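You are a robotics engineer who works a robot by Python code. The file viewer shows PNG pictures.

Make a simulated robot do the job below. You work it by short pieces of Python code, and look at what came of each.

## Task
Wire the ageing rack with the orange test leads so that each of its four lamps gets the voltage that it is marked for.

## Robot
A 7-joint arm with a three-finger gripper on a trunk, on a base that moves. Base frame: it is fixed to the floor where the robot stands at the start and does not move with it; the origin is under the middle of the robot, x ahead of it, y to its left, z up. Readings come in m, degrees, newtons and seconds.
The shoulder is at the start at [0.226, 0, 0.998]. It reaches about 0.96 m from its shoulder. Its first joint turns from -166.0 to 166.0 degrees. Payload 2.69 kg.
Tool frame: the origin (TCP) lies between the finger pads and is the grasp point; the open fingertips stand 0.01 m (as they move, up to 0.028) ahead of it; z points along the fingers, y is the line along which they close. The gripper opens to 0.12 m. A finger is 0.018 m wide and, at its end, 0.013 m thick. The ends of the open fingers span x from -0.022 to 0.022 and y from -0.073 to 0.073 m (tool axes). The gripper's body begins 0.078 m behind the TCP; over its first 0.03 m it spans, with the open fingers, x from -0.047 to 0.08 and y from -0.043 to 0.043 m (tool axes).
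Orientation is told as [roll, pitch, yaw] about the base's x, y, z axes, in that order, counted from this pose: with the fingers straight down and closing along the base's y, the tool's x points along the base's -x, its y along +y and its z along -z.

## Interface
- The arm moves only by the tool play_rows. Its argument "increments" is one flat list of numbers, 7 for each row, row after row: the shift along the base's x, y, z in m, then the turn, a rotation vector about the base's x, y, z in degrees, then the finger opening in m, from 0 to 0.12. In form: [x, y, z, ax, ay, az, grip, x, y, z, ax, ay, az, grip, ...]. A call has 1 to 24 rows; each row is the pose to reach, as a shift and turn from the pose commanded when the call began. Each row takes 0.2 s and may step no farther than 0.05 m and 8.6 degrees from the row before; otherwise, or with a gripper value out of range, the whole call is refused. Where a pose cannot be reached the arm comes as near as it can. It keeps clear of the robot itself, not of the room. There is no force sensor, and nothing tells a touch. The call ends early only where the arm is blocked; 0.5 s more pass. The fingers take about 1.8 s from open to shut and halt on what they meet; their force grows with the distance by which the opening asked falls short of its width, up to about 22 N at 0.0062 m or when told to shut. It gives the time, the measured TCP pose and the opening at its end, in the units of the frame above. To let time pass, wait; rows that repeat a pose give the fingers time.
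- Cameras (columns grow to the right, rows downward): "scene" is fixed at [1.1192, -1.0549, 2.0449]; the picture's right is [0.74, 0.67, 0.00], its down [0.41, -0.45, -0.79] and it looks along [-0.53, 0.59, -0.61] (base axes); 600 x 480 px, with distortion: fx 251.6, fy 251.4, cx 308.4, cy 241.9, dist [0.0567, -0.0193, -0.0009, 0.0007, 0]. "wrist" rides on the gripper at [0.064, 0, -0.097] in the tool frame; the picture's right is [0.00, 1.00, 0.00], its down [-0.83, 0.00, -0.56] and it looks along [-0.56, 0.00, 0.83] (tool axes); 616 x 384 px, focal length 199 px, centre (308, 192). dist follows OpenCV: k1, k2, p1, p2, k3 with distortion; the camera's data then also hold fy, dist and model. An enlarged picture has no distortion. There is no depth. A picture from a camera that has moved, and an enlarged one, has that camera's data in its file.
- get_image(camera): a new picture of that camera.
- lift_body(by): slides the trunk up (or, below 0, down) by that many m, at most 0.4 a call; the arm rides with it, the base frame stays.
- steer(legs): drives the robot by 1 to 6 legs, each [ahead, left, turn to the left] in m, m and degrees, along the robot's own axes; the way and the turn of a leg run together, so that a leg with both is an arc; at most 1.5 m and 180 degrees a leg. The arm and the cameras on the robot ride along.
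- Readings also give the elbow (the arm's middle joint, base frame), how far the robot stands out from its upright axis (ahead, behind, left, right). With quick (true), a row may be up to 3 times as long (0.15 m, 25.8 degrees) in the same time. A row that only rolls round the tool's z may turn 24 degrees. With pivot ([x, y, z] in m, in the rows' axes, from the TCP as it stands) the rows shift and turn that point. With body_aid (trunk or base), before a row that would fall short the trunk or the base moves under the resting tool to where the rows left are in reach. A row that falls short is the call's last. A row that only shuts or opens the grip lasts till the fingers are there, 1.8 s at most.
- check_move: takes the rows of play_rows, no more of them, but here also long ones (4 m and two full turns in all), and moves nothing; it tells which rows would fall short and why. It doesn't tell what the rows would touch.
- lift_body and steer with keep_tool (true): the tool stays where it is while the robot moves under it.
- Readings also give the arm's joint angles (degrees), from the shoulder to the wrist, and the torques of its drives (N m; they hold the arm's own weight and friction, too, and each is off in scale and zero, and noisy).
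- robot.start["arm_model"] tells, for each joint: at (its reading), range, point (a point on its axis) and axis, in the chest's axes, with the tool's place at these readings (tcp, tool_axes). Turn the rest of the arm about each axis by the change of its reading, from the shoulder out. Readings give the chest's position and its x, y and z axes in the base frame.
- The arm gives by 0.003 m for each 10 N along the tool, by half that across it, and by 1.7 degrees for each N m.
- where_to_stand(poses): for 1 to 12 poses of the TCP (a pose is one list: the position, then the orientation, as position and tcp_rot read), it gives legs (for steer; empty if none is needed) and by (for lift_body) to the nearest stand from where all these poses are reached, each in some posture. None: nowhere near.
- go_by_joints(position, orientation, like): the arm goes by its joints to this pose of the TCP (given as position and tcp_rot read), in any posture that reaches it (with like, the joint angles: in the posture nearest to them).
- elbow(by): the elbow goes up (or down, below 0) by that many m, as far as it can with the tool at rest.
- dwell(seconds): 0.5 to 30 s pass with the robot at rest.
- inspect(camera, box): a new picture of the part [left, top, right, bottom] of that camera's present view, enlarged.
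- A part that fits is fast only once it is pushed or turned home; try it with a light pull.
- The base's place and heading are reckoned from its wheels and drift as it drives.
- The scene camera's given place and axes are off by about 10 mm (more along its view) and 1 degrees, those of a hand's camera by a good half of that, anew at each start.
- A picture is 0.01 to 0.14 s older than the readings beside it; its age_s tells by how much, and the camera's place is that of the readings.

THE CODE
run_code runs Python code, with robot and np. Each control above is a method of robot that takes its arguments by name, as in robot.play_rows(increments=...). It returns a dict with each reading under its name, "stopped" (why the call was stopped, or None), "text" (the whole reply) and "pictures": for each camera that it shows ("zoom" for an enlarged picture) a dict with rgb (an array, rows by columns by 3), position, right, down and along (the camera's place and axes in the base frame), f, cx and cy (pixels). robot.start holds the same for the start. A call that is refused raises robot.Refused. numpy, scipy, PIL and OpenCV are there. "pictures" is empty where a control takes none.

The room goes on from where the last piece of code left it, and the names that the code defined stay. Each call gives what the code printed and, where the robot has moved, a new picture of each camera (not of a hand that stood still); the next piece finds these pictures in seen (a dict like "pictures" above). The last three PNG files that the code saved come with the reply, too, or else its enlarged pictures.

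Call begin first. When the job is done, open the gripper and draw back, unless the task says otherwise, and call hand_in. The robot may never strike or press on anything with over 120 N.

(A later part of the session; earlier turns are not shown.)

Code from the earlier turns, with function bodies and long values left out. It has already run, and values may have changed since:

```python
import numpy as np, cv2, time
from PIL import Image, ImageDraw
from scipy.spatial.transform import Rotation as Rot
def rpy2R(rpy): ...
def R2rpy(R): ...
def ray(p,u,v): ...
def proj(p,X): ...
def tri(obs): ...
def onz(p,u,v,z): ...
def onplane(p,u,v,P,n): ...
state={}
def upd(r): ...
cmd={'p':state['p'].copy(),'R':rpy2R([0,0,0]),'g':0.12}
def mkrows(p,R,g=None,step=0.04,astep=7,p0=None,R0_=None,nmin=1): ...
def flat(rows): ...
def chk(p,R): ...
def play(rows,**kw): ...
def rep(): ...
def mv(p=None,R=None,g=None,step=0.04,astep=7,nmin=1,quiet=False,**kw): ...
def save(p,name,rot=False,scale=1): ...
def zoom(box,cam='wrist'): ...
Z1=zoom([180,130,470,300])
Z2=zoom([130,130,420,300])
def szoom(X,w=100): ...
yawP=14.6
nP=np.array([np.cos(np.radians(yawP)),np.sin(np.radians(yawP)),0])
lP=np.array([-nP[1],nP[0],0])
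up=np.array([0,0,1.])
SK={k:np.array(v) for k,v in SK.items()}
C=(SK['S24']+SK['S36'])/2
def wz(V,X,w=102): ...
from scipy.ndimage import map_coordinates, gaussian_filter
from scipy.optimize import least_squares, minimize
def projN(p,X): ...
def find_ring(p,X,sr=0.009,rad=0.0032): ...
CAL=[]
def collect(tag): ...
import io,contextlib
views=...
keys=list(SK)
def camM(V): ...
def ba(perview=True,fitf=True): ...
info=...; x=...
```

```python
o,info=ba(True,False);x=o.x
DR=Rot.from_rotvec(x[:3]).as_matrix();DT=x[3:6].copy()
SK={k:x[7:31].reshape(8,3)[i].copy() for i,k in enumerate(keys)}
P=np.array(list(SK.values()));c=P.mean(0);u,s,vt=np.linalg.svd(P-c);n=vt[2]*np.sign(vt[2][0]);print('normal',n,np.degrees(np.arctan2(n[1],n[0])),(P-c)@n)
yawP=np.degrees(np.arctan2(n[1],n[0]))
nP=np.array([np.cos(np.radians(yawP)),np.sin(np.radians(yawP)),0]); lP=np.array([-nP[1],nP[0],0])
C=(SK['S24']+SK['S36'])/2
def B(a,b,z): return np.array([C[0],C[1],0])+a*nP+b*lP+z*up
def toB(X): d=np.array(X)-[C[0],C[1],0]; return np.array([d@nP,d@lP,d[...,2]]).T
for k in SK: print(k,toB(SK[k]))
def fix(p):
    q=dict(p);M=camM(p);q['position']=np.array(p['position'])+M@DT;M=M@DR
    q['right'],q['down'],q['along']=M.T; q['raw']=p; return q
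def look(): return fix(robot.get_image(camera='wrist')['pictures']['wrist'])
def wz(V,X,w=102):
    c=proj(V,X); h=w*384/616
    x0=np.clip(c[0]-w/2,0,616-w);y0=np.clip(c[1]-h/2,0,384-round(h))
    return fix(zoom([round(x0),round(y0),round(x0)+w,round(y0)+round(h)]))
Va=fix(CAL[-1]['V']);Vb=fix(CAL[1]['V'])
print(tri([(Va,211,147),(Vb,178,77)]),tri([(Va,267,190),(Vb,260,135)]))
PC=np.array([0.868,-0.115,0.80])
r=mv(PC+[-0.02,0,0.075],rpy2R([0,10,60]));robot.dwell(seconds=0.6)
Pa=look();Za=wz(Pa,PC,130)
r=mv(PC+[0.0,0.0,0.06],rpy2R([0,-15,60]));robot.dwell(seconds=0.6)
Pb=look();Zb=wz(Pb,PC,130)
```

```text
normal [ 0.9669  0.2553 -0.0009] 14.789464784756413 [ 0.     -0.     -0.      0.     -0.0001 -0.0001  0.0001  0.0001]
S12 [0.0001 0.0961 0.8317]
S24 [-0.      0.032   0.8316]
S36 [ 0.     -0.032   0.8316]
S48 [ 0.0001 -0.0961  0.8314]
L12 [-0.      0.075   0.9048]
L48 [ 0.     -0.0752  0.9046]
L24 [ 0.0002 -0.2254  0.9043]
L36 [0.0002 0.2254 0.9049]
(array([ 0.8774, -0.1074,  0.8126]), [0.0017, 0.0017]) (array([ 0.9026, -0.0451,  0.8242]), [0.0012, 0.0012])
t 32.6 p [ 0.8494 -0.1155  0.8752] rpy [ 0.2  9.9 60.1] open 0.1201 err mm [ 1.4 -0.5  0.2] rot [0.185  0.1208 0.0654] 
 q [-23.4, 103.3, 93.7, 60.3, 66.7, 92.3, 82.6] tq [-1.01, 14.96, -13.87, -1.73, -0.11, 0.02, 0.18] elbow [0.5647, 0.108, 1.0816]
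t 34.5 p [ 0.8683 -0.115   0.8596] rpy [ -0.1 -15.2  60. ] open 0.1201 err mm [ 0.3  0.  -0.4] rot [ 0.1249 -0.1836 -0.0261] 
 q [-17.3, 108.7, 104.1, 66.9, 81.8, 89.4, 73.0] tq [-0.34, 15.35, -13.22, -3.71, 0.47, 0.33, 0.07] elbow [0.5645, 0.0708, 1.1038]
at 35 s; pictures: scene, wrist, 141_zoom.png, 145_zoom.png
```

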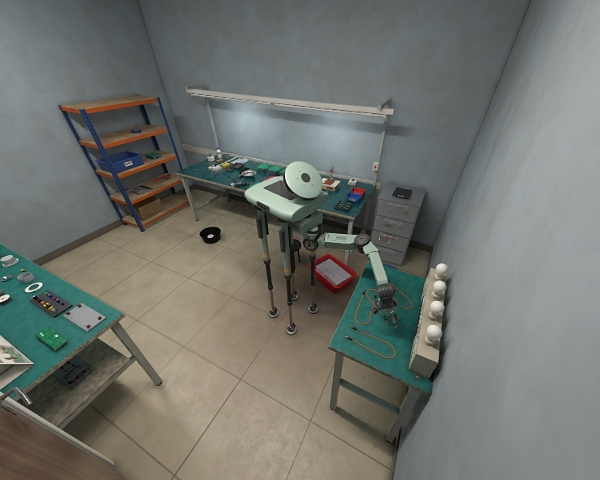

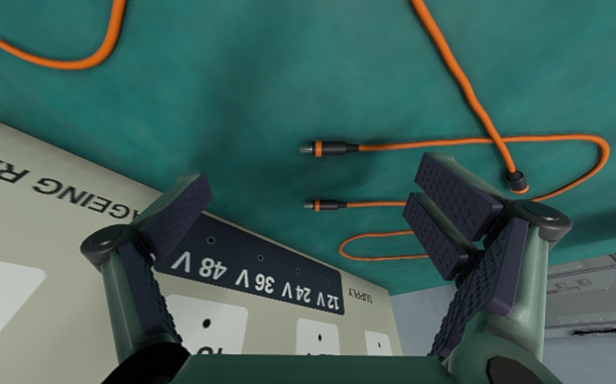

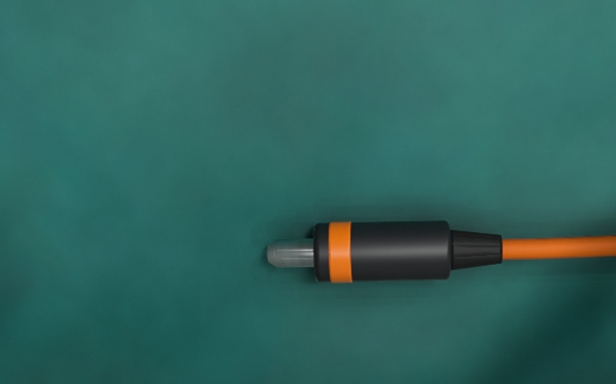

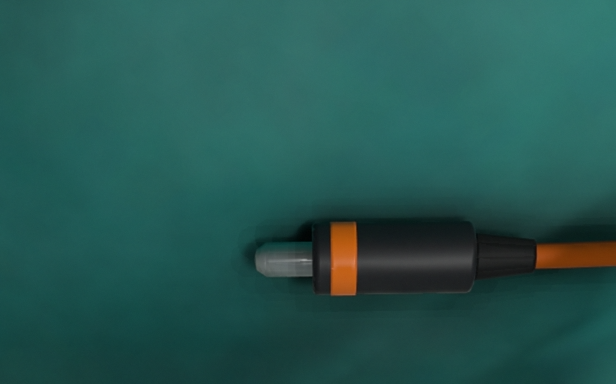

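```python
pts={}
for n,a,b in [('tip',(266.5,254),(255,259.5)),('front',(313.5,252.5),(312.5,258.5)),('band0',(329,252),(330,258.3)),('band1',(351.5,252),(356.5,258)),('rear',(450,250),(474.5,256.5)),('relief',(502,249),(536,256))]:
    X,e=tri([(Za,*a),(Zb,*b)]);pts[n]=X;print(n,X,e, np.linalg.norm(X-pts['tip']))
for Z,w,wp,wc in((Za,60,29,19),(Zb,73,36,25)):
    d=(pts['band1']-Z['position']); print(np.array([w,wp,wc])/Z['f']*(d@Z['along'])*np.cos(np.arctan2(d@Z['down'],d@Z['along'])))
Z1f=fix(Z1);Z2f=fix(Z2)
Pn=B(0,0,0)
for n,Z,a in [('top edge',Z1f,(300,206)),('bottom edge',Z1f,(300,76)),('rightend',Z1f,(38,74)),('leftend',Z2f,(566,76)),('lefttop',Z2f,(585,210))]:
    print(n,toB(onplane(Z,*a,Pn,nP)))
print('bottom',toB(onplane(Va,300,249.5,Pn,nP)))
X,e=tri([(Z1f,251,306),(Z2f,188,302)]);print('bulb',toB(X),e, 61/Z1f['f']*((X-Z1f['position'])@Z1f['along']))
X,e=tri([(Z1f,252,228),(Z2f,201,225)]);print('holder',toB(X),e, 40/Z1f['f']*((X-Z1f['position'])@Z1f['along']))
```

```text
tip [ 0.8818 -0.1085  0.8011] [0.0002, 0.0002] 0.0
front [ 0.8731 -0.1043  0.8016] [0.0003, 0.0003] 0.009603664948400224
band0 [ 0.8705 -0.1029  0.8017] [0.0003, 0.0003] 0.012609563085105623
band1 [ 0.8666 -0.1006  0.8015] [0.0003, 0.0003] 0.017051207231594638
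rear [ 0.8493 -0.0915  0.8019] [0.0004, 0.0004] 0.03664945869107665
relief [ 0.8403 -0.0867  0.8021] [0.0003, 0.0003] 0.0468636076066571
[0.0119 0.0057 0.0038]
[0.012  0.0059 0.0041]
top edge [-0.     -0.0292  0.9474]
bottom edge [-0.     -0.0261  0.8049]
rightend [-0.     -0.3088  0.8039]
leftend [-0.      0.3102  0.8022]
lefttop [-0.      0.3061  0.9489]
bottom [-0.     -0.0101  0.8032]
bulb [ 0.0398 -0.0758  1.0356] [0.0008, 0.0008] 0.058971272522236565
holder [ 0.0428 -0.0765  0.9602] [0.0007, 0.0007] 0.04154702747554448
at 35 s; pictures: none, as the robot has not moved
```

```python
SC=robot.start['pictures']['scene']
r=mv(cmd['p']+[-0.08,0,0.15],rpy2R([0,-10,30]))
Tp=np.array([0.72,-0.35,1.2])
yv=Tp+[0,0,0.06]-SC['position'];yv/=np.linalg.norm(yv)
zv=np.array([0,0,-1.]);zv-=yv*(zv@yv);zv/=np.linalg.norm(zv);xv=np.cross(yv,zv)
Rg=np.stack([xv,yv,zv],1);print(R2rpy(Rg))
print(chk(Tp,Rg))
```

```text
t 36.5 p [ 0.7839 -0.1161  1.0113] rpy [ -0.2 -10.   29.8] open 0.1201 err mm [-4.1 -1.1  1.3] rot [-0.1707 -0.0982 -0.2347] 
 q [-30.4, 115.2, 81.1, 81.3, 76.1, 100.3, 96.9] tq [0.45, 11.95, -14.47, -3.86, 0.2, 0.14, 0.14] elbow [0.524, 0.1341, 1.1585]
[-44.0952   0.      29.5238]
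every row is in reach
at 36 s; pictures: scene, wrist
```

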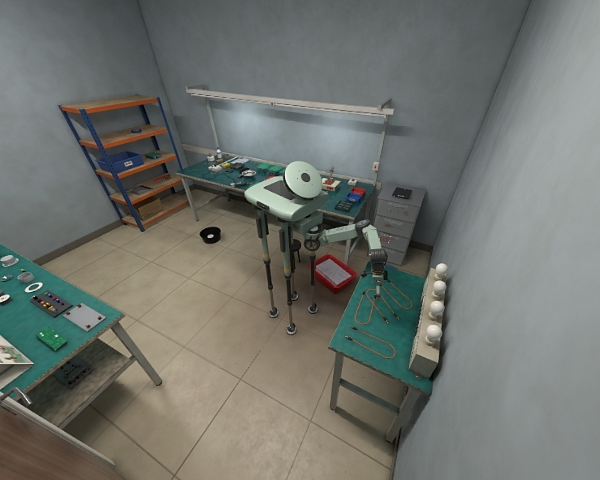

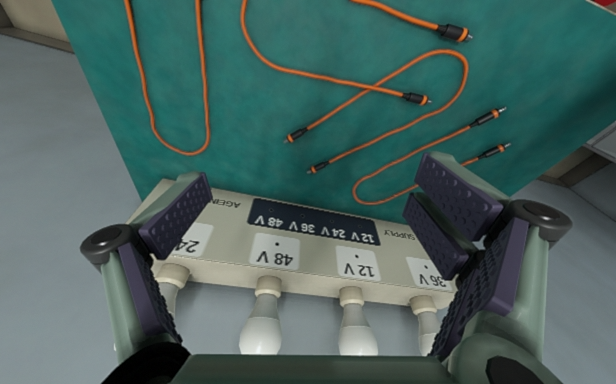

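```python
r=mv(Tp,Rg,g=0.012);r=mv(g=0.012,nmin=4);upd(robot.dwell(seconds=0.6))
GS=szoom(state['p']-0.07*zv,100)
# rectify on tool plane y=0
def rectify(p,O,ex,ey,xr,yr,res):
    xs=np.arange(xr[0],xr[1],res);ys=np.arange(yr[0],yr[1],res);A,Bq=np.meshgrid(xs,ys)
    uv=projN(p,O+A[...,None]*ex+Bq[...,None]*ey).astype(np.float32)
    return cv2.remap(p['rgb'],uv[...,0],uv[...,1],cv2.INTER_CUBIC)
def grid(im,xr,yr,res,stp,lab=1):
    im=Image.fromarray(im);d=ImageDraw.Draw(im,'RGBA')
    for v in np.arange(np.ceil(xr[0]/stp)*stp,xr[1],stp):
        u=(v-xr[0])/res;d.line([u,0,u,im.height],fill=(255,255,0,60));d.text((u+1,1),'%d'%round(v*1000),fill=(255,255,0,255))
    for v in np.arange(np.ceil(yr[0]/stp)*stp,yr[1],stp):
        u=(v-yr[0])/res;d.line([0,u,im.width,u],fill=(255,255,0,60));d.text((1,u+1),'%d'%round(v*1000),fill=(255,255,0,255))
    return im
Rt=state['R']
im=rectify(GS,state['p'],-Rt[:,0],Rt[:,2],(-0.12,0.12),(-0.22,0.06),0.0003)
grid(im,(-0.12,0.12),(-0.22,0.06),0.0003,0.01).save('g.png'); save(GS,'g0.png')
```

```text
t 38.5 p [ 0.7189 -0.3506  1.201 ] rpy [-43.8   0.3  29.4] open 0.0122 err mm [-1.1 -0.6  1. ] rot [ 0.1095  0.4064 -0.1246] 
 q [-15.7, 111.2, 54.3, 80.8, 82.6, 84.1, 75.5] tq [-0.51, 11.07, -14.12, -1.46, 0.35, -1.14, 0.09] elbow [0.5498, 0.0614, 1.1474]
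t 39.4 p [ 0.7188 -0.351   1.2007] rpy [-44.1   0.1  29.6] open 0.0122 err mm [-1.2 -1.   0.7] rot [-0.0535  0.0846  0.0762] 
 q [-15.9, 111.1, 54.3, 81.1, 82.8, 83.9, 75.5] tq [-0.1, 11.6, -14.15, -2.29, 0.28, -1.09, 0.1] elbow [0.5497, 0.0629, 1.1469]
at 40 s; pictures: scene, wrist, g.png, g0.png
```

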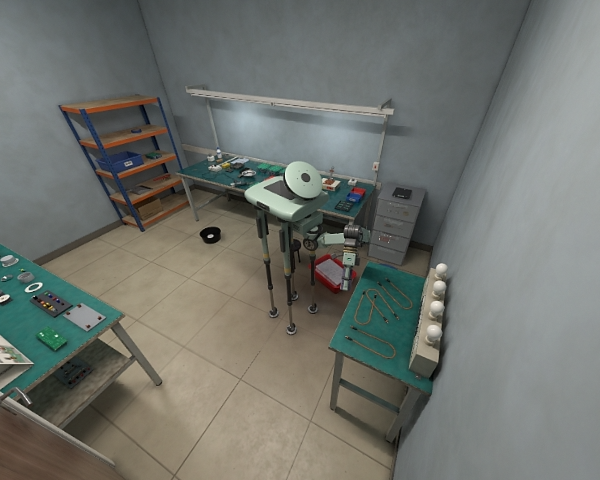

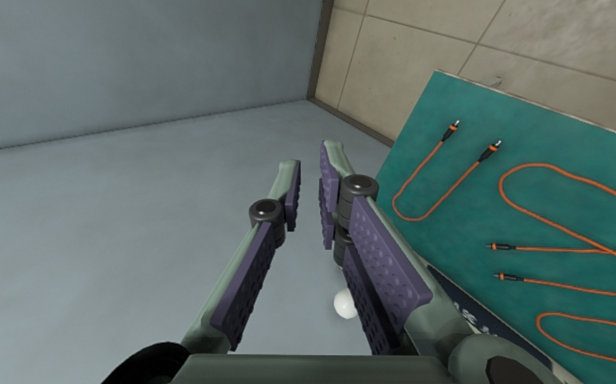

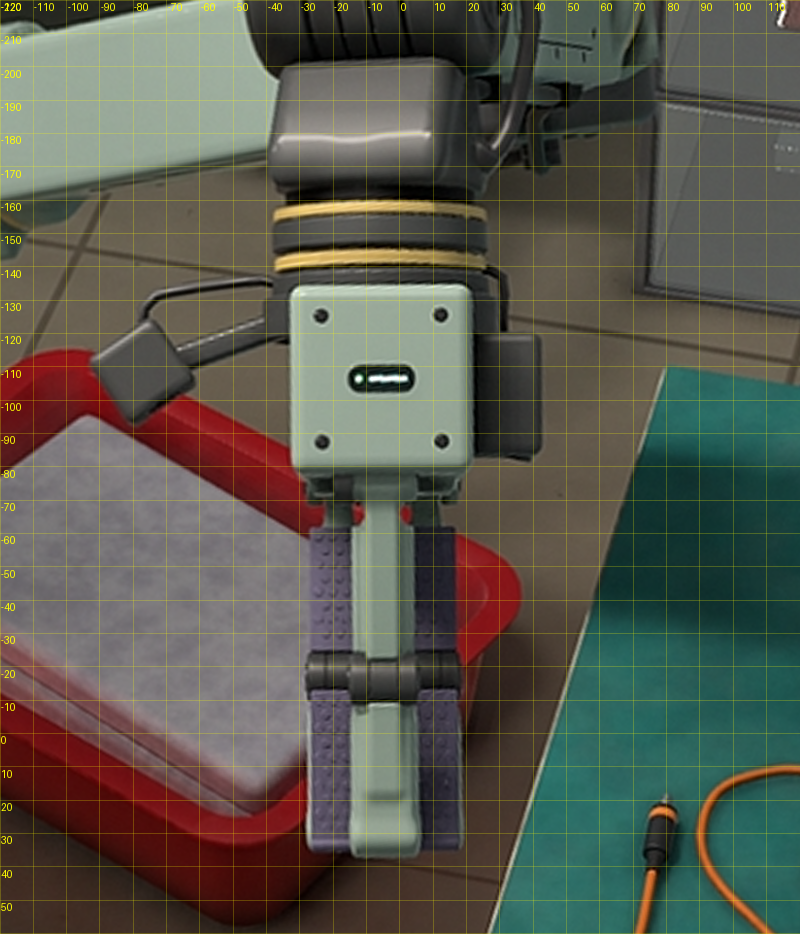

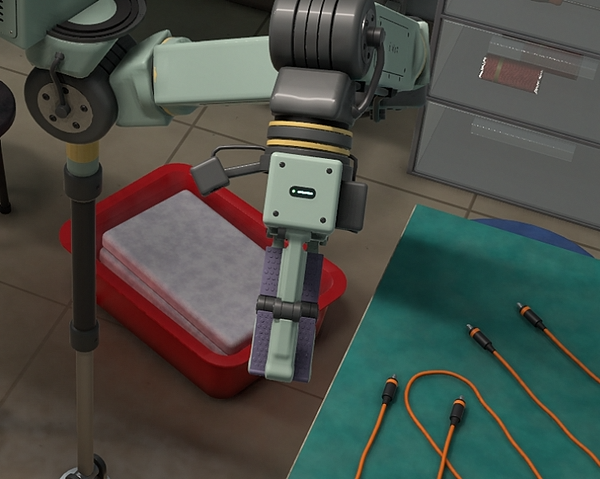

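```python
# camera in tool frame (mean over views)
Ms=[];ts=[]
for rec in CAL:
    f=fix(rec['V']);Ms.append(rec['R'].T@camM(f));ts.append(rec['R'].T@(f['position']-rec['p']))
MT=Rot.from_matrix(Ms).mean().as_matrix();TT=np.mean(ts,0);print(MT,TT)
def intool(p):
    q=dict(p);q['position']=TT;q['right'],q['down'],q['along']=MT.T;return q
def toolpose(V):
    R=camM(V)@MT.T;return V['position']-R@TT,R
FT={}
for g in (0.06,0.035,0.02,0.011,0.0):
    r=mv(g=g,quiet=True);upd(robot.dwell(seconds=0.8))
    w=160 if g>0.04 else 102
    FT[g]=(state['open'],intool(zoom([312-w/2,125,312+w/2,125+w*384/616])))
    print(g,state['open'])
im=np.vstack([np.hstack([FT[0.035][1]['rgb'],FT[0.02][1]['rgb']]),np.hstack([FT[0.011][1]['rgb'],FT[0.0][1]['rgb']])]);save(im,'ft.png');save(FT[0.06][1],'ft6.png')
```

```text
[[ 0.005  -0.8323 -0.5543]
 [ 1.      0.0066 -0.001 ]
 [ 0.0045 -0.5543  0.8323]] [ 0.0618 -0.0019 -0.0912]
0.06 0.06
0.035 0.0346
0.02 0.0199
0.011 0.0107
0.0 0.0002
at 48 s; pictures: scene, wrist, ft.png, ft6.png
```

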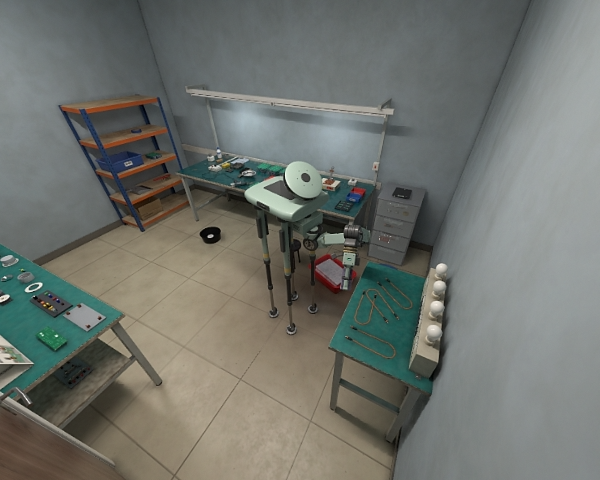

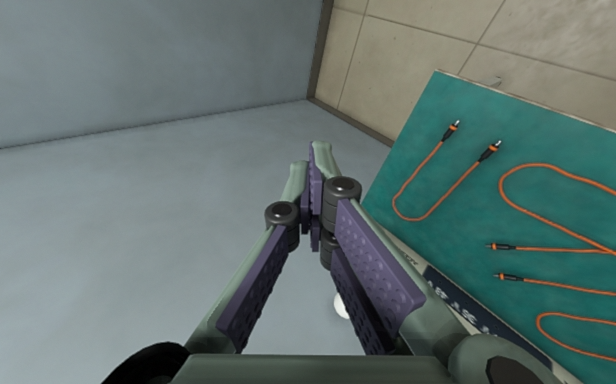

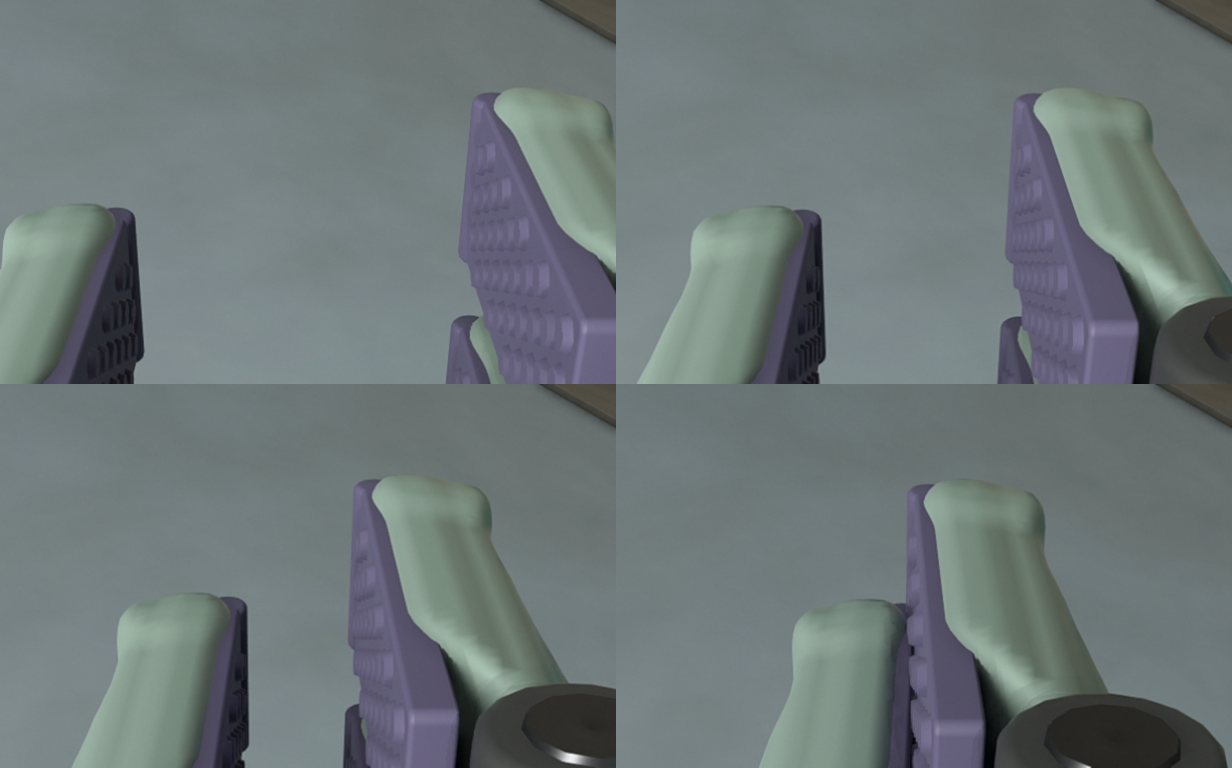

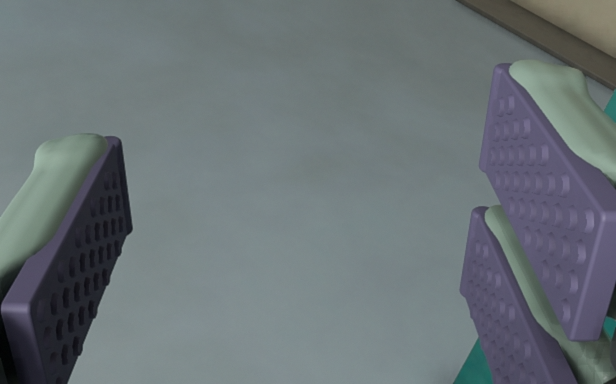

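```python
def onx(p,u,v,x): return onplane(p,u,v,[x,0,0],np.array([1.,0,0]))
for g,pts_ in ((0.035,[((473,94),0.022),((459,260),0.004),((452,317),-0.004),((135,210),0.009),((143,360),-0.009)]),(0.011,[((354,97),0.022),((348,262),0.004),((344,321),-0.004),((246,214),0.009)]),(0.06,[((494,65),0.022),((479,169),0.004),((472,208),-0.004),((460,294),-0.022),((121,138),0.009),((132,232),-0.009)])):
    for uv,x in pts_: print(g,x,onx(FT[g][1],*uv,x)*1000)
r=mv(B(-0.27,0.0,1.06),rpy2R([0,15,yawP]),g=0.12);upd(robot.dwell(seconds=0.8))
OV=look()
ZT=0.7955
def topview(p,name=None,xr=(-0.38,0.38),yr=(-0.02,0.40),res=0.0007,z=None):
    z=ZT+0.004 if z is None else z
    im=rectify(p,B(0,0,z),-lP,-nP,xr,yr,res)
    g=grid(im,xr,yr,res,0.05)
    if name: g.save(name)
    return g
topview(OV,'top.png')
```

```text
0.035 0.022 [22.     16.3785 24.319 ]
0.035 0.004 [ 4.     16.5073 23.9954]
0.035 -0.004 [-4.     16.6309 25.8561]
0.035 0.009 [  9.     -17.827   25.1673]
0.035 -0.009 [ -9.     -17.9891  24.4081]
0.011 0.022 [22.      4.6135 23.2286]
0.011 0.004 [ 4.      4.6553 23.3559]
0.011 -0.004 [-4.      4.5464 24.7945]
0.011 0.009 [ 9.     -6.1372 24.3489]
0.06 0.022 [22.     28.4405 22.3993]
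0.06 0.004 [ 4.     28.8121 23.0965]
0.06 -0.004 [-4.     28.9106 24.0545]
0.06 -0.022 [-22.      29.0029  23.4729]
0.06 0.009 [  9.     -30.1582  23.491 ]
0.06 -0.009 [ -9.     -30.3728  23.5159]
t 50.2 p [ 0.7294 -0.0481  1.0619] rpy [-0.1 15.3 14.7] open 0.1201 err mm [-0.6182  0.5066  1.9   ] rot [-0.1697  0.2656 -0.0633] 
 q [-35.2, 117.4, 81.2, 68.1, 53.2, 115.9, 121.6] tq [-0.29, 12.25, -12.83, -3.21, -0.15, 0.4, 0.14] elbow [0.5076, 0.1571, 1.1666]
at 51 s; pictures: scene, wrist, top.png
```

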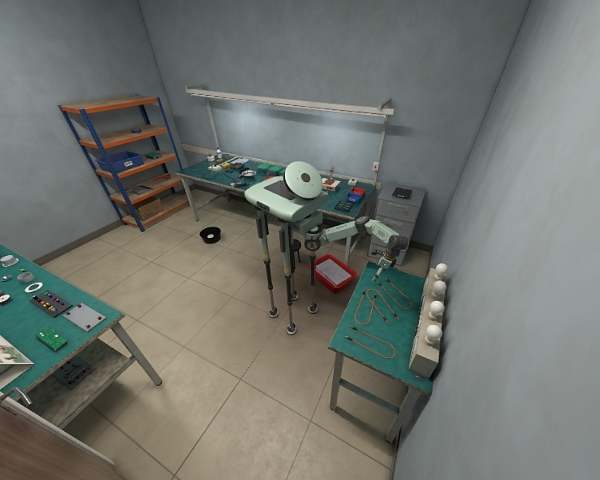

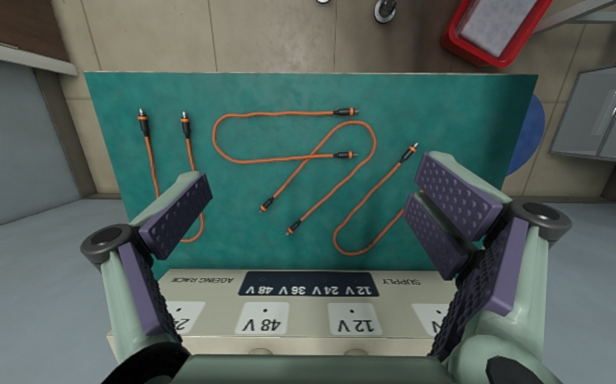

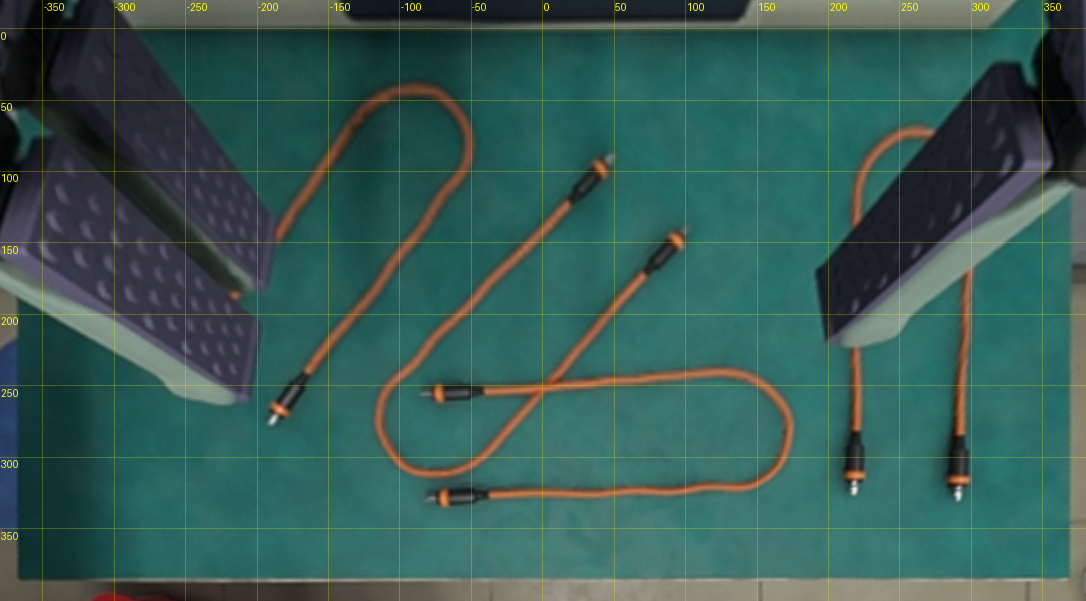

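```python
# refine the camera's side offset with the pad symmetry
DT=DT+MT.T@np.array([0,0.00075,0]);TT=TT+np.array([0,0.00075,0])
PM=dict(r=0.006,rb=0.00605,b0=-0.003,b1=-0.0074,L=-0.027,rel=-0.0372,rr0=0.0039,rr1=0.003,pin=0.010,rp=0.003)
def axis(yaw,pitch=0):
    y,p=np.radians(yaw),np.radians(pitch);return np.array([np.cos(y)*np.cos(p),np.sin(y)*np.cos(p),np.sin(p)])
def frame(a,F,o):
    w=o-F;w=w-a*(w@a);D=np.linalg.norm(w);e1=w/D;return e1,np.cross(a,e1),D
def circ(F,a,o,s,r,ph):
    e1,e2,D=frame(a,F,o);ph=np.asarray(ph);return F+s*a+r*(np.cos(ph)[:,None]*e1+np.sin(ph)[:,None]*e2)
def side(F,a,o,ss,r,sg):
    e1,e2,D=frame(a,F,o);ph=sg*np.arccos(r/D);return F+np.asarray(ss)[:,None]*a+r*(np.cos(ph)*e1+np.sin(ph)*e2)
def overlay(p,F,a,name=None,M=None,extra=()):
    M=M or PM;im=Image.fromarray(p['rgb']).resize((p['rgb'].shape[1]*2,p['rgb'].shape[0]*2),Image.BICUBIC);d=ImageDraw.Draw(im);o=p['position']
    def pl(X,c):
        for q in projN(p,X)*2+0.5: d.point((q[0],q[1]),fill=c)
    ph=np.linspace(-np.pi/2,np.pi/2,40);pf=np.linspace(-np.pi,np.pi,80)
    for s,r,h in((0,M['r'],ph),(M['b0'],M['rb'],ph),(M['b1'],M['rb'],ph),(M['L'],M['r'],pf),(M['rel'],M['rr1'],pf),(M['pin']-0.002,M['rp'],ph)): pl(circ(F,a,o,s,r,h),(0,255,255))
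    for sg in(1,-1):
        pl(side(F,a,o,np.linspace(M['L'],0,50),M['r'],sg),(0,255,255));pl(side(F,a,o,np.linspace(0,M['pin']-0.002,15),M['rp'],sg),(0,255,255))
    q=projN(p,F+M['pin']*a)*2;d.ellipse([q[0]-2,q[1]-2,q[0]+2,q[1]+2],outline=(255,0,255))
    for X,c in extra: pl(X,c)
    if name: im.save(name)
    return im
def edgefit(pics,par2pose,x0,scale,feats,iters=6,sr0=10,prior=None,verbose=False):
    """par2pose(x)->(F,a,M); feats(p,F,a,M)-> list of (pts3d, outward3d_pts, channel, sign)"""
    x=np.array(x0,float);chs=[]
    for p in pics:
        f=p['rgb'].astype(float)
        chs.append({'o':gaussian_filter((f[...,0]-f[...,2])/(f.sum(2)+30)*300,1.0),'g':gaussian_filter((f[...,1]-f[...,0])/(f.sum(2)+30)*300,1.0),'l':gaussian_filter(f.mean(2),1.0)})
    for it in range(iters):
        sr=max(3,sr0*0.6**it);F,a,M=par2pose(x);T=[]
        for p,ch in zip(pics,chs):
            for X,Xo,c,sg in feats(p,F,a,M):
                uv=projN(p,X);t=np.gradient(uv,axis=0);n=np.stack([-t[:,1],t[:,0]],1);n/=np.linalg.norm(n,axis=1)[:,None]
                n*=np.sign(((projN(p,Xo)-uv)*n).sum(1))[:,None]
                ds=np.arange(-sr-1,sr+1.01,0.25);Q=uv[:,None]+ds[None,:,None]*n[:,None]
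                v=map_coordinates(ch[c],[Q[...,1].ravel(),Q[...,0].ravel()],order=1,mode='nearest').reshape(Q.shape[:2])
                g=sg*(v[:,8:]-v[:,:-8]);gm=g.max(1);w=np.clip(g-0.7*gm[:,None],0,None)*(np.abs(np.arange(g.shape[1])[None]-g.argmax(1)[:,None])<10);dd=(w*ds[4:-4]).sum(1)/(w.sum(1)+1e-9)
                ok=(gm>{'o':25,'g':8,'l':5}[c])&(uv[:,0]>2)&(uv[:,1]>2)&(uv[:,0]<p['rgb'].shape[1]-3)&(uv[:,1]<p['rgb'].shape[0]-3)
                T.append((uv+dd[:,None]*n,n,ok))
        def res(y):
            F,a,M=par2pose(y*scale);out=[];i=0
            for p in pics:
                for X,Xo,c,sg in feats(p,F,a,M):
                    q,n,ok=T[i];i+=1;out.append((((projN(p,X)-q)*n).sum(1))[ok])
            if prior is not None: out.append(prior(y*scale))
            return np.concatenate(out)
        o=least_squares(res,x/scale,loss='cauchy',f_scale=max(0.7,sr/4),diff_step=None);x=o.x*scale
    rr=res(o.x)
    return x,float(np.median(np.abs(rr))),[int(t[2].sum()) for t in T],o
def feats_table(p,F,a,M):
    o=p['position'];ph=np.linspace(-1.25,1.25,21);out=[]
    out.append((circ(F,a,o,M['b0'],M['rb'],ph),circ(F,a,o,M['b0']+.001,M['rb'],ph),'o',-1))
    out.append((circ(F,a,o,M['b1'],M['rb'],ph),circ(F,a,o,M['b1']-.001,M['rb'],ph),'o',-1))
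    for sg in(1,-1):
        ss=np.linspace(M['b1']+.0007,M['b0']-.0007,6);out.append((side(F,a,o,ss,M['rb'],sg),side(F,a,o,ss,M['rb']+.001,sg),'o',-1))
        ss=np.linspace(M['L']+.002,M['b1']-.002,20);out.append((side(F,a,o,ss,M['r'],sg),side(F,a,o,ss,M['r']+.001,sg),'g',1))
    p2=np.linspace(-0.5,0.5,5)
    return out
def pose_full(x): 
    M=dict(PM);M['r']=x[5];M['rb']=x[6];M['b1']=x[7];return x[:3],axis(x[3],x[4]),M
a0=pts['tip']-pts['relief'];y0=np.degrees(np.arctan2(a0[1],a0[0]))
x,e,cnt,o=edgefit([Za,Zb],pose_full,list(pts['front'])+[y0,0,.006,.00605,-.0074],np.array([1e-3]*3+[1,1,1e-3,1e-3,1e-3]),feats_table,prior=lambda x:np.array([x[4]/0.5]))
print(x*[1,1,1,1,1,1e3,1e3,1e3],e,cnt)
F,a,M=pose_full(x);overlay(Zb,F,a,'o1.png',M)
def TV(X,Y,z=0.8015): return B(-Y/1000,-X/1000,z)
FB1=TV(42,96);yB1=yawP-np.degrees(np.arctan2(47-20,121-90));print(FB1,yB1)
TH=7
def pick_pose(F,yaw,d=0.027,th=None,zt=0.8235):
    th=TH if th is None else th
    R=rpy2R([0,-th,yaw]);G=F-d*axis(yaw);zz=(zt-G[2])/np.cos(np.radians(th));return G-zz*R[:,2],R
p,R=pick_pose(FB1,yB1)
r=mv(p+[0,0,0.05],R,g=0.04);upd(robot.dwell(seconds=0.6))
V=look();Z=wz(V,FB1-0.012*axis(yB1));overlay(Z,FB1,axis(yB1),'o2.png')
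```

```text
[  0.8732  -0.1043   0.8017 -29.2048   0.0047   5.6525   6.0506  -7.5507] 0.40984015212755437 [21, 21, 6, 20, 6, 20, 21, 21, 6, 20, 6, 20]
[ 0.909  -0.0448  0.8015] -26.26534898620603
t 52.8 p [ 0.8802 -0.0323  0.8746] rpy [  0.3  -6.8 -26.7] open 0.04 err mm [-2.1402 -0.6452  1.1   ] rot [ 0.3558  0.0462 -0.3986] 
 q [-32.5, 100.7, 88.3, 67.6, 82.0, 88.9, 170.9] tq [0.1, 14.63, -15.0, -1.26, 0.18, -0.21, 0.07] elbow [0.5417, 0.1608, 1.0683]
at 53 s; pictures: scene, wrist, o1.png, o2.png
```

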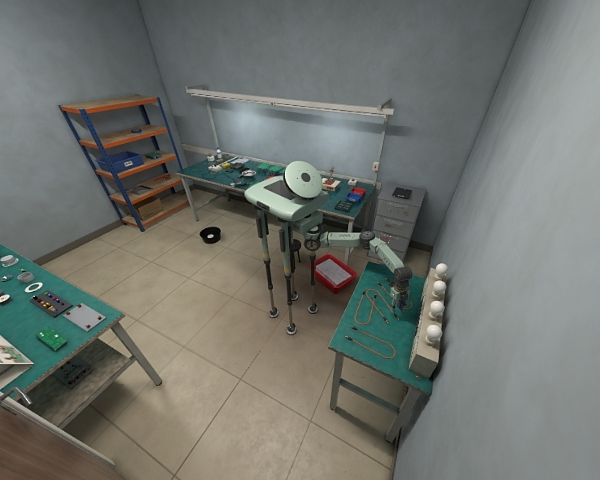

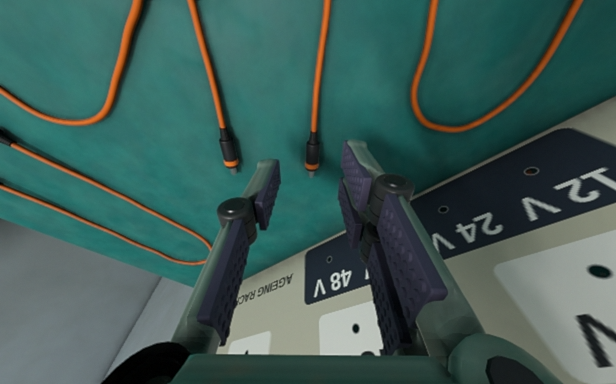

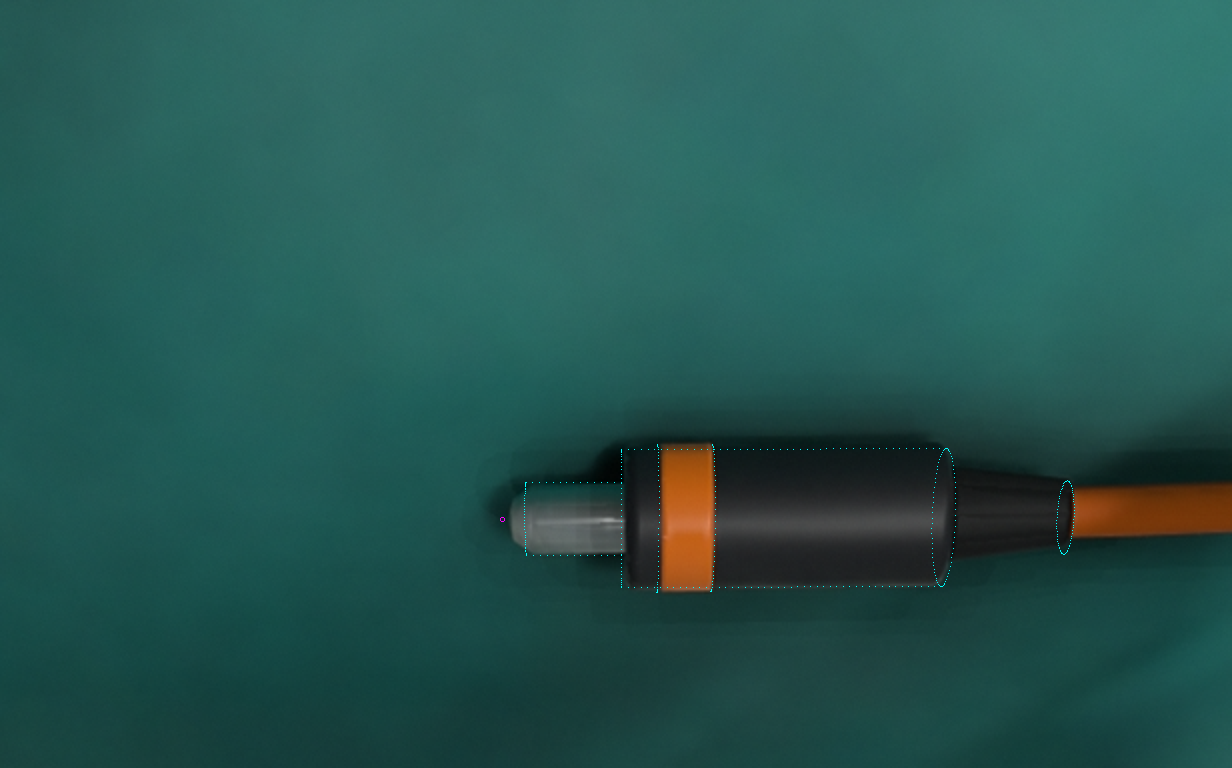

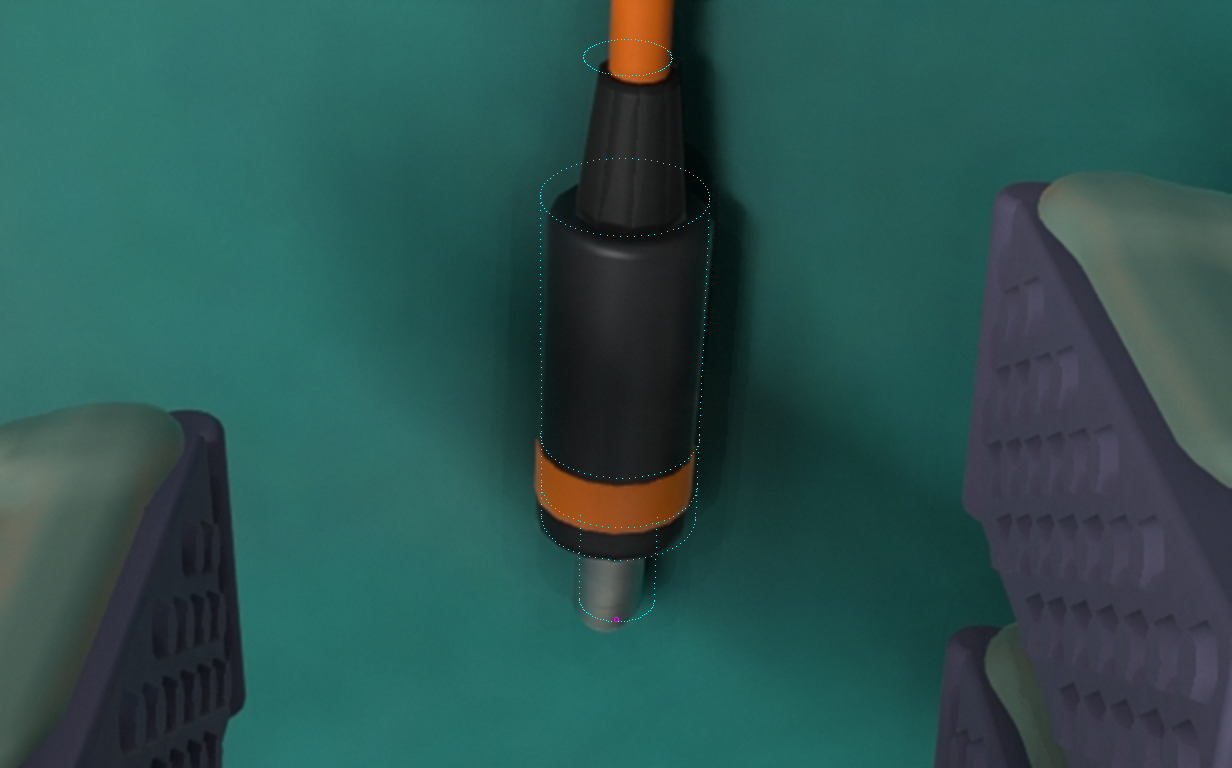

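```python
PM.update(r=0.0057,rb=0.00605,b1=-0.00755,pin=0.0094,rp=0.00287,rr1=0.0026,rc=0.002,rel=-0.0372,L=-0.027)
def feats_table(p,F,a,M):
    o=p['position'];ph=np.linspace(-1.25,1.25,21);out=[]
    out.append((circ(F,a,o,M['b0'],M['rb'],ph),circ(F,a,o,M['b0']+.001,M['rb'],ph),'o',-1))
    out.append((circ(F,a,o,M['b1'],M['rb'],ph),circ(F,a,o,M['b1']-.001,M['rb'],ph),'o',-1))
    for sg in(1,-1):
        ss=np.linspace(M['b1']+.0007,M['b0']-.0007,8);out.append((side(F,a,o,ss,M['rb'],sg),side(F,a,o,ss,M['rb']+.001,sg),'o',-1))
        ss=np.linspace(M['L']+.002,M['b1']-.002,20);out.append((side(F,a,o,ss,M['r'],sg),side(F,a,o,ss,M['r']+.001,sg),'g',1))
        ss=np.linspace(M['rel']-.0012,M['rel']-.0002,6);out.append((side(F,a,o,ss,M['rc'],sg),side(F,a,o,ss,M['rc']+.001,sg),'o',-1))
    p2=np.linspace(-1.0,1.0,11)
    out.append((circ(F,a,o,M['rel'],M['rc'],p2),circ(F,a,o,M['rel']+.001,M['rc'],p2),'o',-1))
    return out
def pose_m(x):
    M=dict(PM);M['rel']=x[4];M['rc']=x[5];return x[:3],axis(x[3]),M
x,e,cnt,o=edgefit([Za,Zb],pose_m,[0.8732,-0.1043,0.8017,-29.2,-0.0372,0.002],np.array([1e-3]*3+[1,1e-3,1e-3]),feats_table);print(x*[1,1,1,1,1e3,1e3],e,cnt)
PM['rel']=x[4];PM['rc']=x[5]
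ZP=0.8016
def band_centre(p,near=None):
    f=p['rgb'].astype(float);m=((f[...,0]-f[...,2])/(f.sum(2)+30)>0.2).astype(np.uint8)
    return m
def fit_table(p,F0,yaw0,freez=False,sr0=14):
    if freez:
        x,e,cnt,o=edgefit([p],lambda x:(x[:3],axis(x[3]),PM),list(F0)+[yaw0],np.array([1e-3]*3+[1]),feats_table,sr0=4);return x[:3],x[3],e
    x,e,cnt,o=edgefit([p],lambda x:(np.array([x[0],x[1],ZP]),axis(x[2]),PM),[F0[0],F0[1],yaw0],np.array([1e-3]*2+[1]),feats_table,sr0=sr0,iters=7)
    return np.array([x[0],x[1],ZP]),x[2],e
F,y,e=fit_table(Z,FB1,yB1);print(F,y,e);print(fit_table(Z,F,y,True))
FB1,yB1=F,y
p,R=pick_pose(FB1,yB1)
r=mv(p+[0,0,0.015],R,g=0.024,step=0.02);upd(robot.dwell(seconds=0.6))
V=look();Z=wz(V,FB1-0.012*axis(yB1));F,y,e=fit_table(Z,FB1,yB1);print(F,y,e);print(fit_table(Z,F,y,True));overlay(Z,F,axis(y),'o2.png')
tp,tR=toolpose(V);print('tool by cam',tp,R2rpy(tR),'F in tool',tR.T@(F-tp),tR.T@axis(y))
```

```text
[  0.8731  -0.1043   0.8019 -28.514  -36.943    2.0302] 0.44760317417327705 [21, 21, 8, 20, 6, 8, 20, 6, 11, 21, 21, 8, 20, 5, 8, 20, 5, 10]
[ 0.9092 -0.0455  0.8016] -28.487173906080038 0.8362971769520012
(array([ 0.9099, -0.0458,  0.8005]), np.float64(-28.445570496395128), 0.8459013408492955)
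t 54.2 p [ 0.8817 -0.0302  0.8415] rpy [  0.1  -7.1 -28.3] open 0.0241 err mm [-1.3803  1.1777  3.    ] rot [ 0.0398 -0.1352  0.1994] 
 q [-32.8, 97.3, 88.3, 68.4, 84.9, 87.4, 172.4] tq [-0.56, 15.1, -15.05, -0.2, 0.14, -0.18, 0.05] elbow [0.5443, 0.166, 1.0464]
[ 0.9097 -0.0457  0.8016] -28.32009629657089 0.9928715300455605
(array([ 0.91  , -0.0459,  0.8011]), np.float64(-28.294985492611104), 0.9808241607402894)
tool by cam [ 0.8824 -0.0322  0.8399] [  0.1155  -7.052  -28.2536] F in tool [-0.0256  0.001   0.0418] [-0.9924 -0.0014  0.1228]
at 55 s; pictures: scene, wrist, o2.png
```

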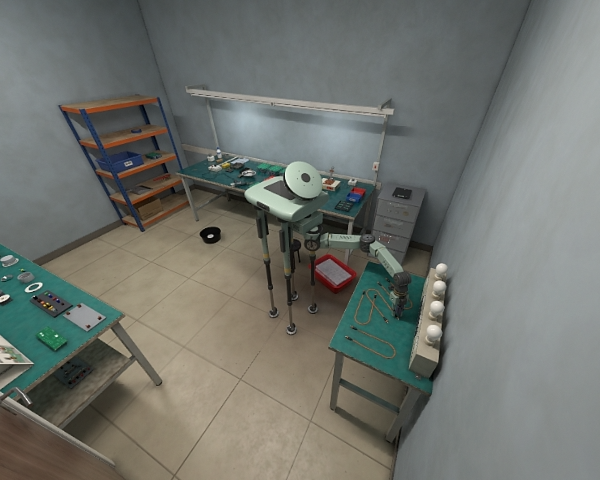

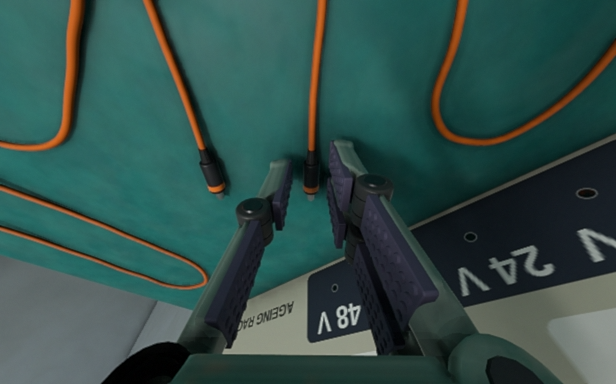

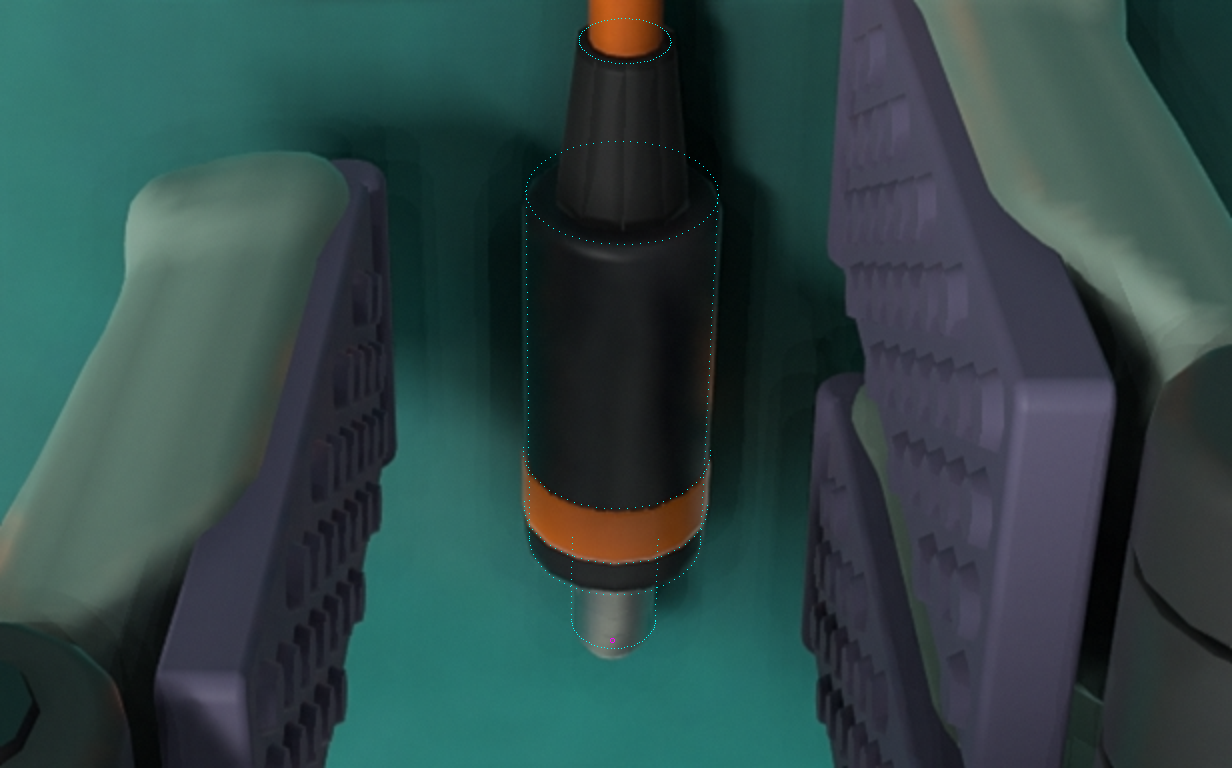

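```python
def settle(t=0.5): return upd(robot.dwell(seconds=t))
FB1,yB1=F,y
p,R=pick_pose(FB1,yB1)
off=np.array([0,0,0.]);off[:2]=(cmd['p']-tp)[:2]*0.7
r=mv(p+off+[0,0,0.005],R,g=0.02,step=0.006,quiet=True)
for dz in (0.005,0.003,0.002,0.001,0.0,-0.001,-0.002):
    r=mv(p+off+[0,0,dz],R,quiet=True);settle()
    V=look();Z=wz(V,FB1-0.014*axis(yB1));F,y,e=fit_table(Z,FB1,yB1);tp,tR=toolpose(V)
    print('cmd z %.4f read %.4f cam %.4f'%(cmd['p'][2],state['p'][2],tp[2]),'F-tp along',(F-tp)@axis(y)*1000,'F in tool',tR.T@(F-tp)*1000,R2rpy(tR),state['r']['joint torques'][:4])
overlay(Z,F,axis(y),'o2.png')
```

```text
cmd z 0.8285 read 0.8309 cam 0.8308 F-tp along 29.655922977924856 F in tool [-25.9705   1.2706  32.4758] [  0.0198  -6.8321 -28.2667] [-0.54, 13.84, -13.72, -1.01]
cmd z 0.8265 read 0.8308 cam 0.8310 F-tp along 29.96516583593636 F in tool [-26.1718   1.5595  32.8404] [  0.2389  -6.9581 -28.191 ] [-0.27, 13.3, -12.07, -0.34]
cmd z 0.8255 read 0.8306 cam 0.8308 F-tp along 29.872687609744336 F in tool [-26.1561   0.8641  32.5892] [  0.2987  -6.8782 -28.1739] [-0.08, 12.27, -11.67, -0.55]
cmd z 0.8245 read 0.8302 cam 0.8299 F-tp along 29.382581629263072 F in tool [-25.765    0.3667  31.6673] [  0.4188  -6.8955 -28.2165] [-0.39, 11.56, -10.55, 0.44]
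cmd z 0.8235 read 0.8298 cam 0.8283 F-tp along 28.19474274748857 F in tool [-24.7035  -1.2063  29.9539] [  0.5746  -7.0277 -28.2931] [-0.61, 10.04, -8.44, 0.63]
cmd z 0.8225 read 0.8297 cam 0.8298 F-tp along 29.497323566283953 F in tool [-25.8554  -0.7635  31.5377] [  0.5362  -6.9876 -28.3636] [0.42, 9.93, -8.47, 0.53]
cmd z 0.8215 read 0.8297 cam 0.8297 F-tp along 29.503209705992816 F in tool [-25.8755  -0.5351  31.5088] [  0.6186  -6.9687 -28.3711] [0.72, 9.26, -7.88, 0.62]
at 62 s; pictures: scene, wrist, o2.png
```

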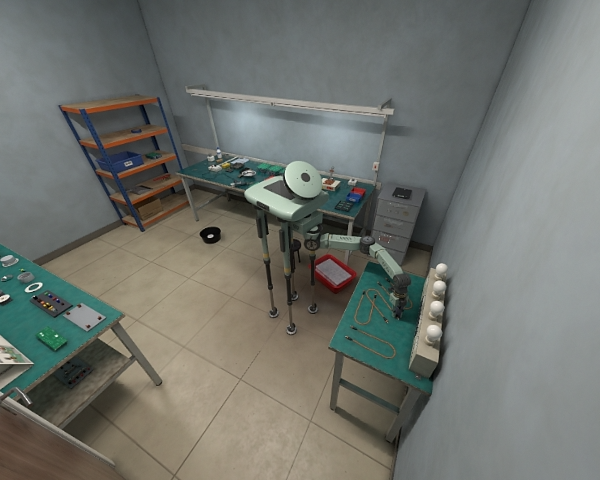

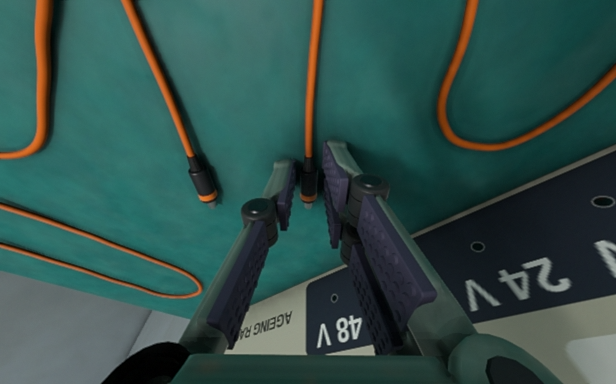

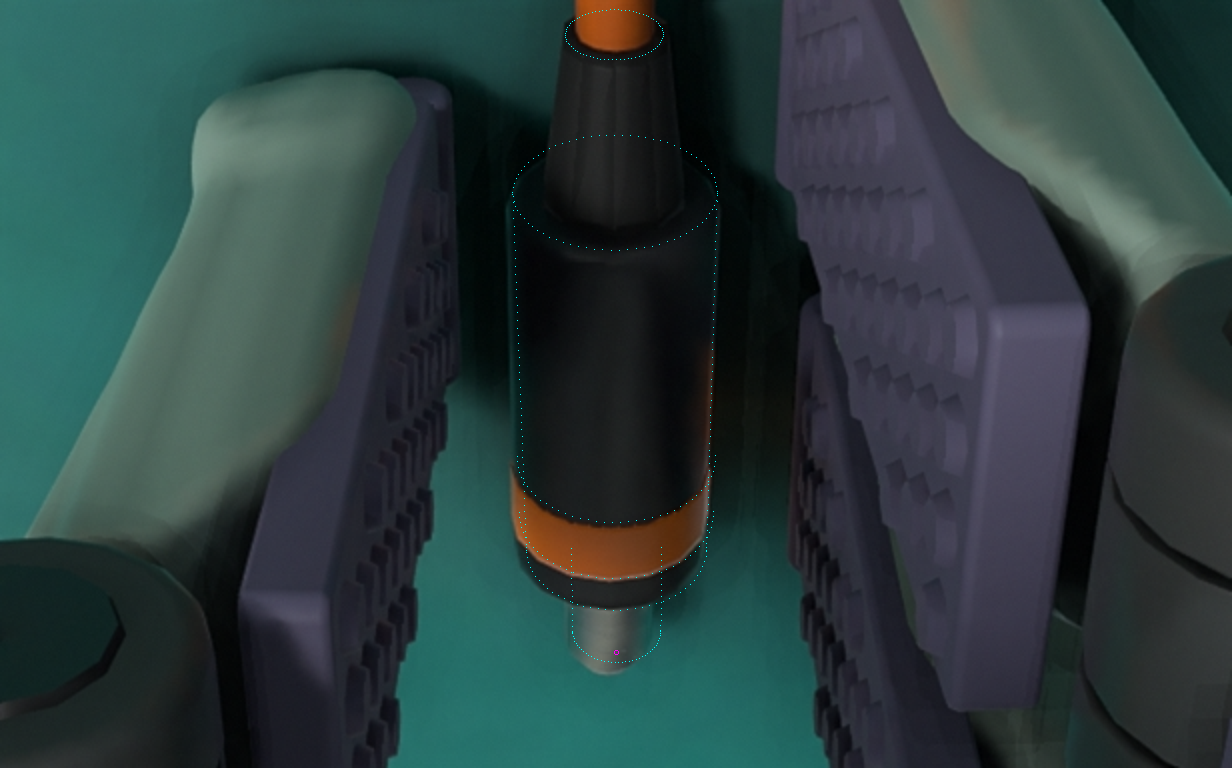

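```python
r=mv(cmd['p']+[0,0,0.05],step=0.02,quiet=True)
PV=[]
Fc=FB1-0.012*axis(yB1)+[0,0,0.005]
for yaw,pitch,dist in ((20,-15,0.06),(20,25,0.075),(62,-15,0.06),(62,25,0.075),(110,0,0.08),(-10,0,0.07)):
    R=rpy2R([0,pitch,yaw]);p=Fc-dist*(R@MT[:,2]);p[2]=max(p[2],0.865)
    print(toB(p),toB(p-0.2*R[:,2]))
```

```text
[-0.1491 -0.0389  0.865 ] [-0.2007 -0.0436  1.0582]
[-0.1155 -0.0359  0.8807] [-0.0313 -0.0282  1.062 ]
[-0.1349 -0.0679  0.865 ] [-0.1701 -0.1059  1.0582]
[-0.112  -0.0431  0.8807] [-0.0546  0.0189  1.062 ]
[-0.1003 -0.0791  0.8732] [-0.1003 -0.0791  1.0732]
[-0.1395 -0.0186  0.865 ] [-0.1395 -0.0186  1.065 ]
at 63 s; pictures: scene, wrist
```

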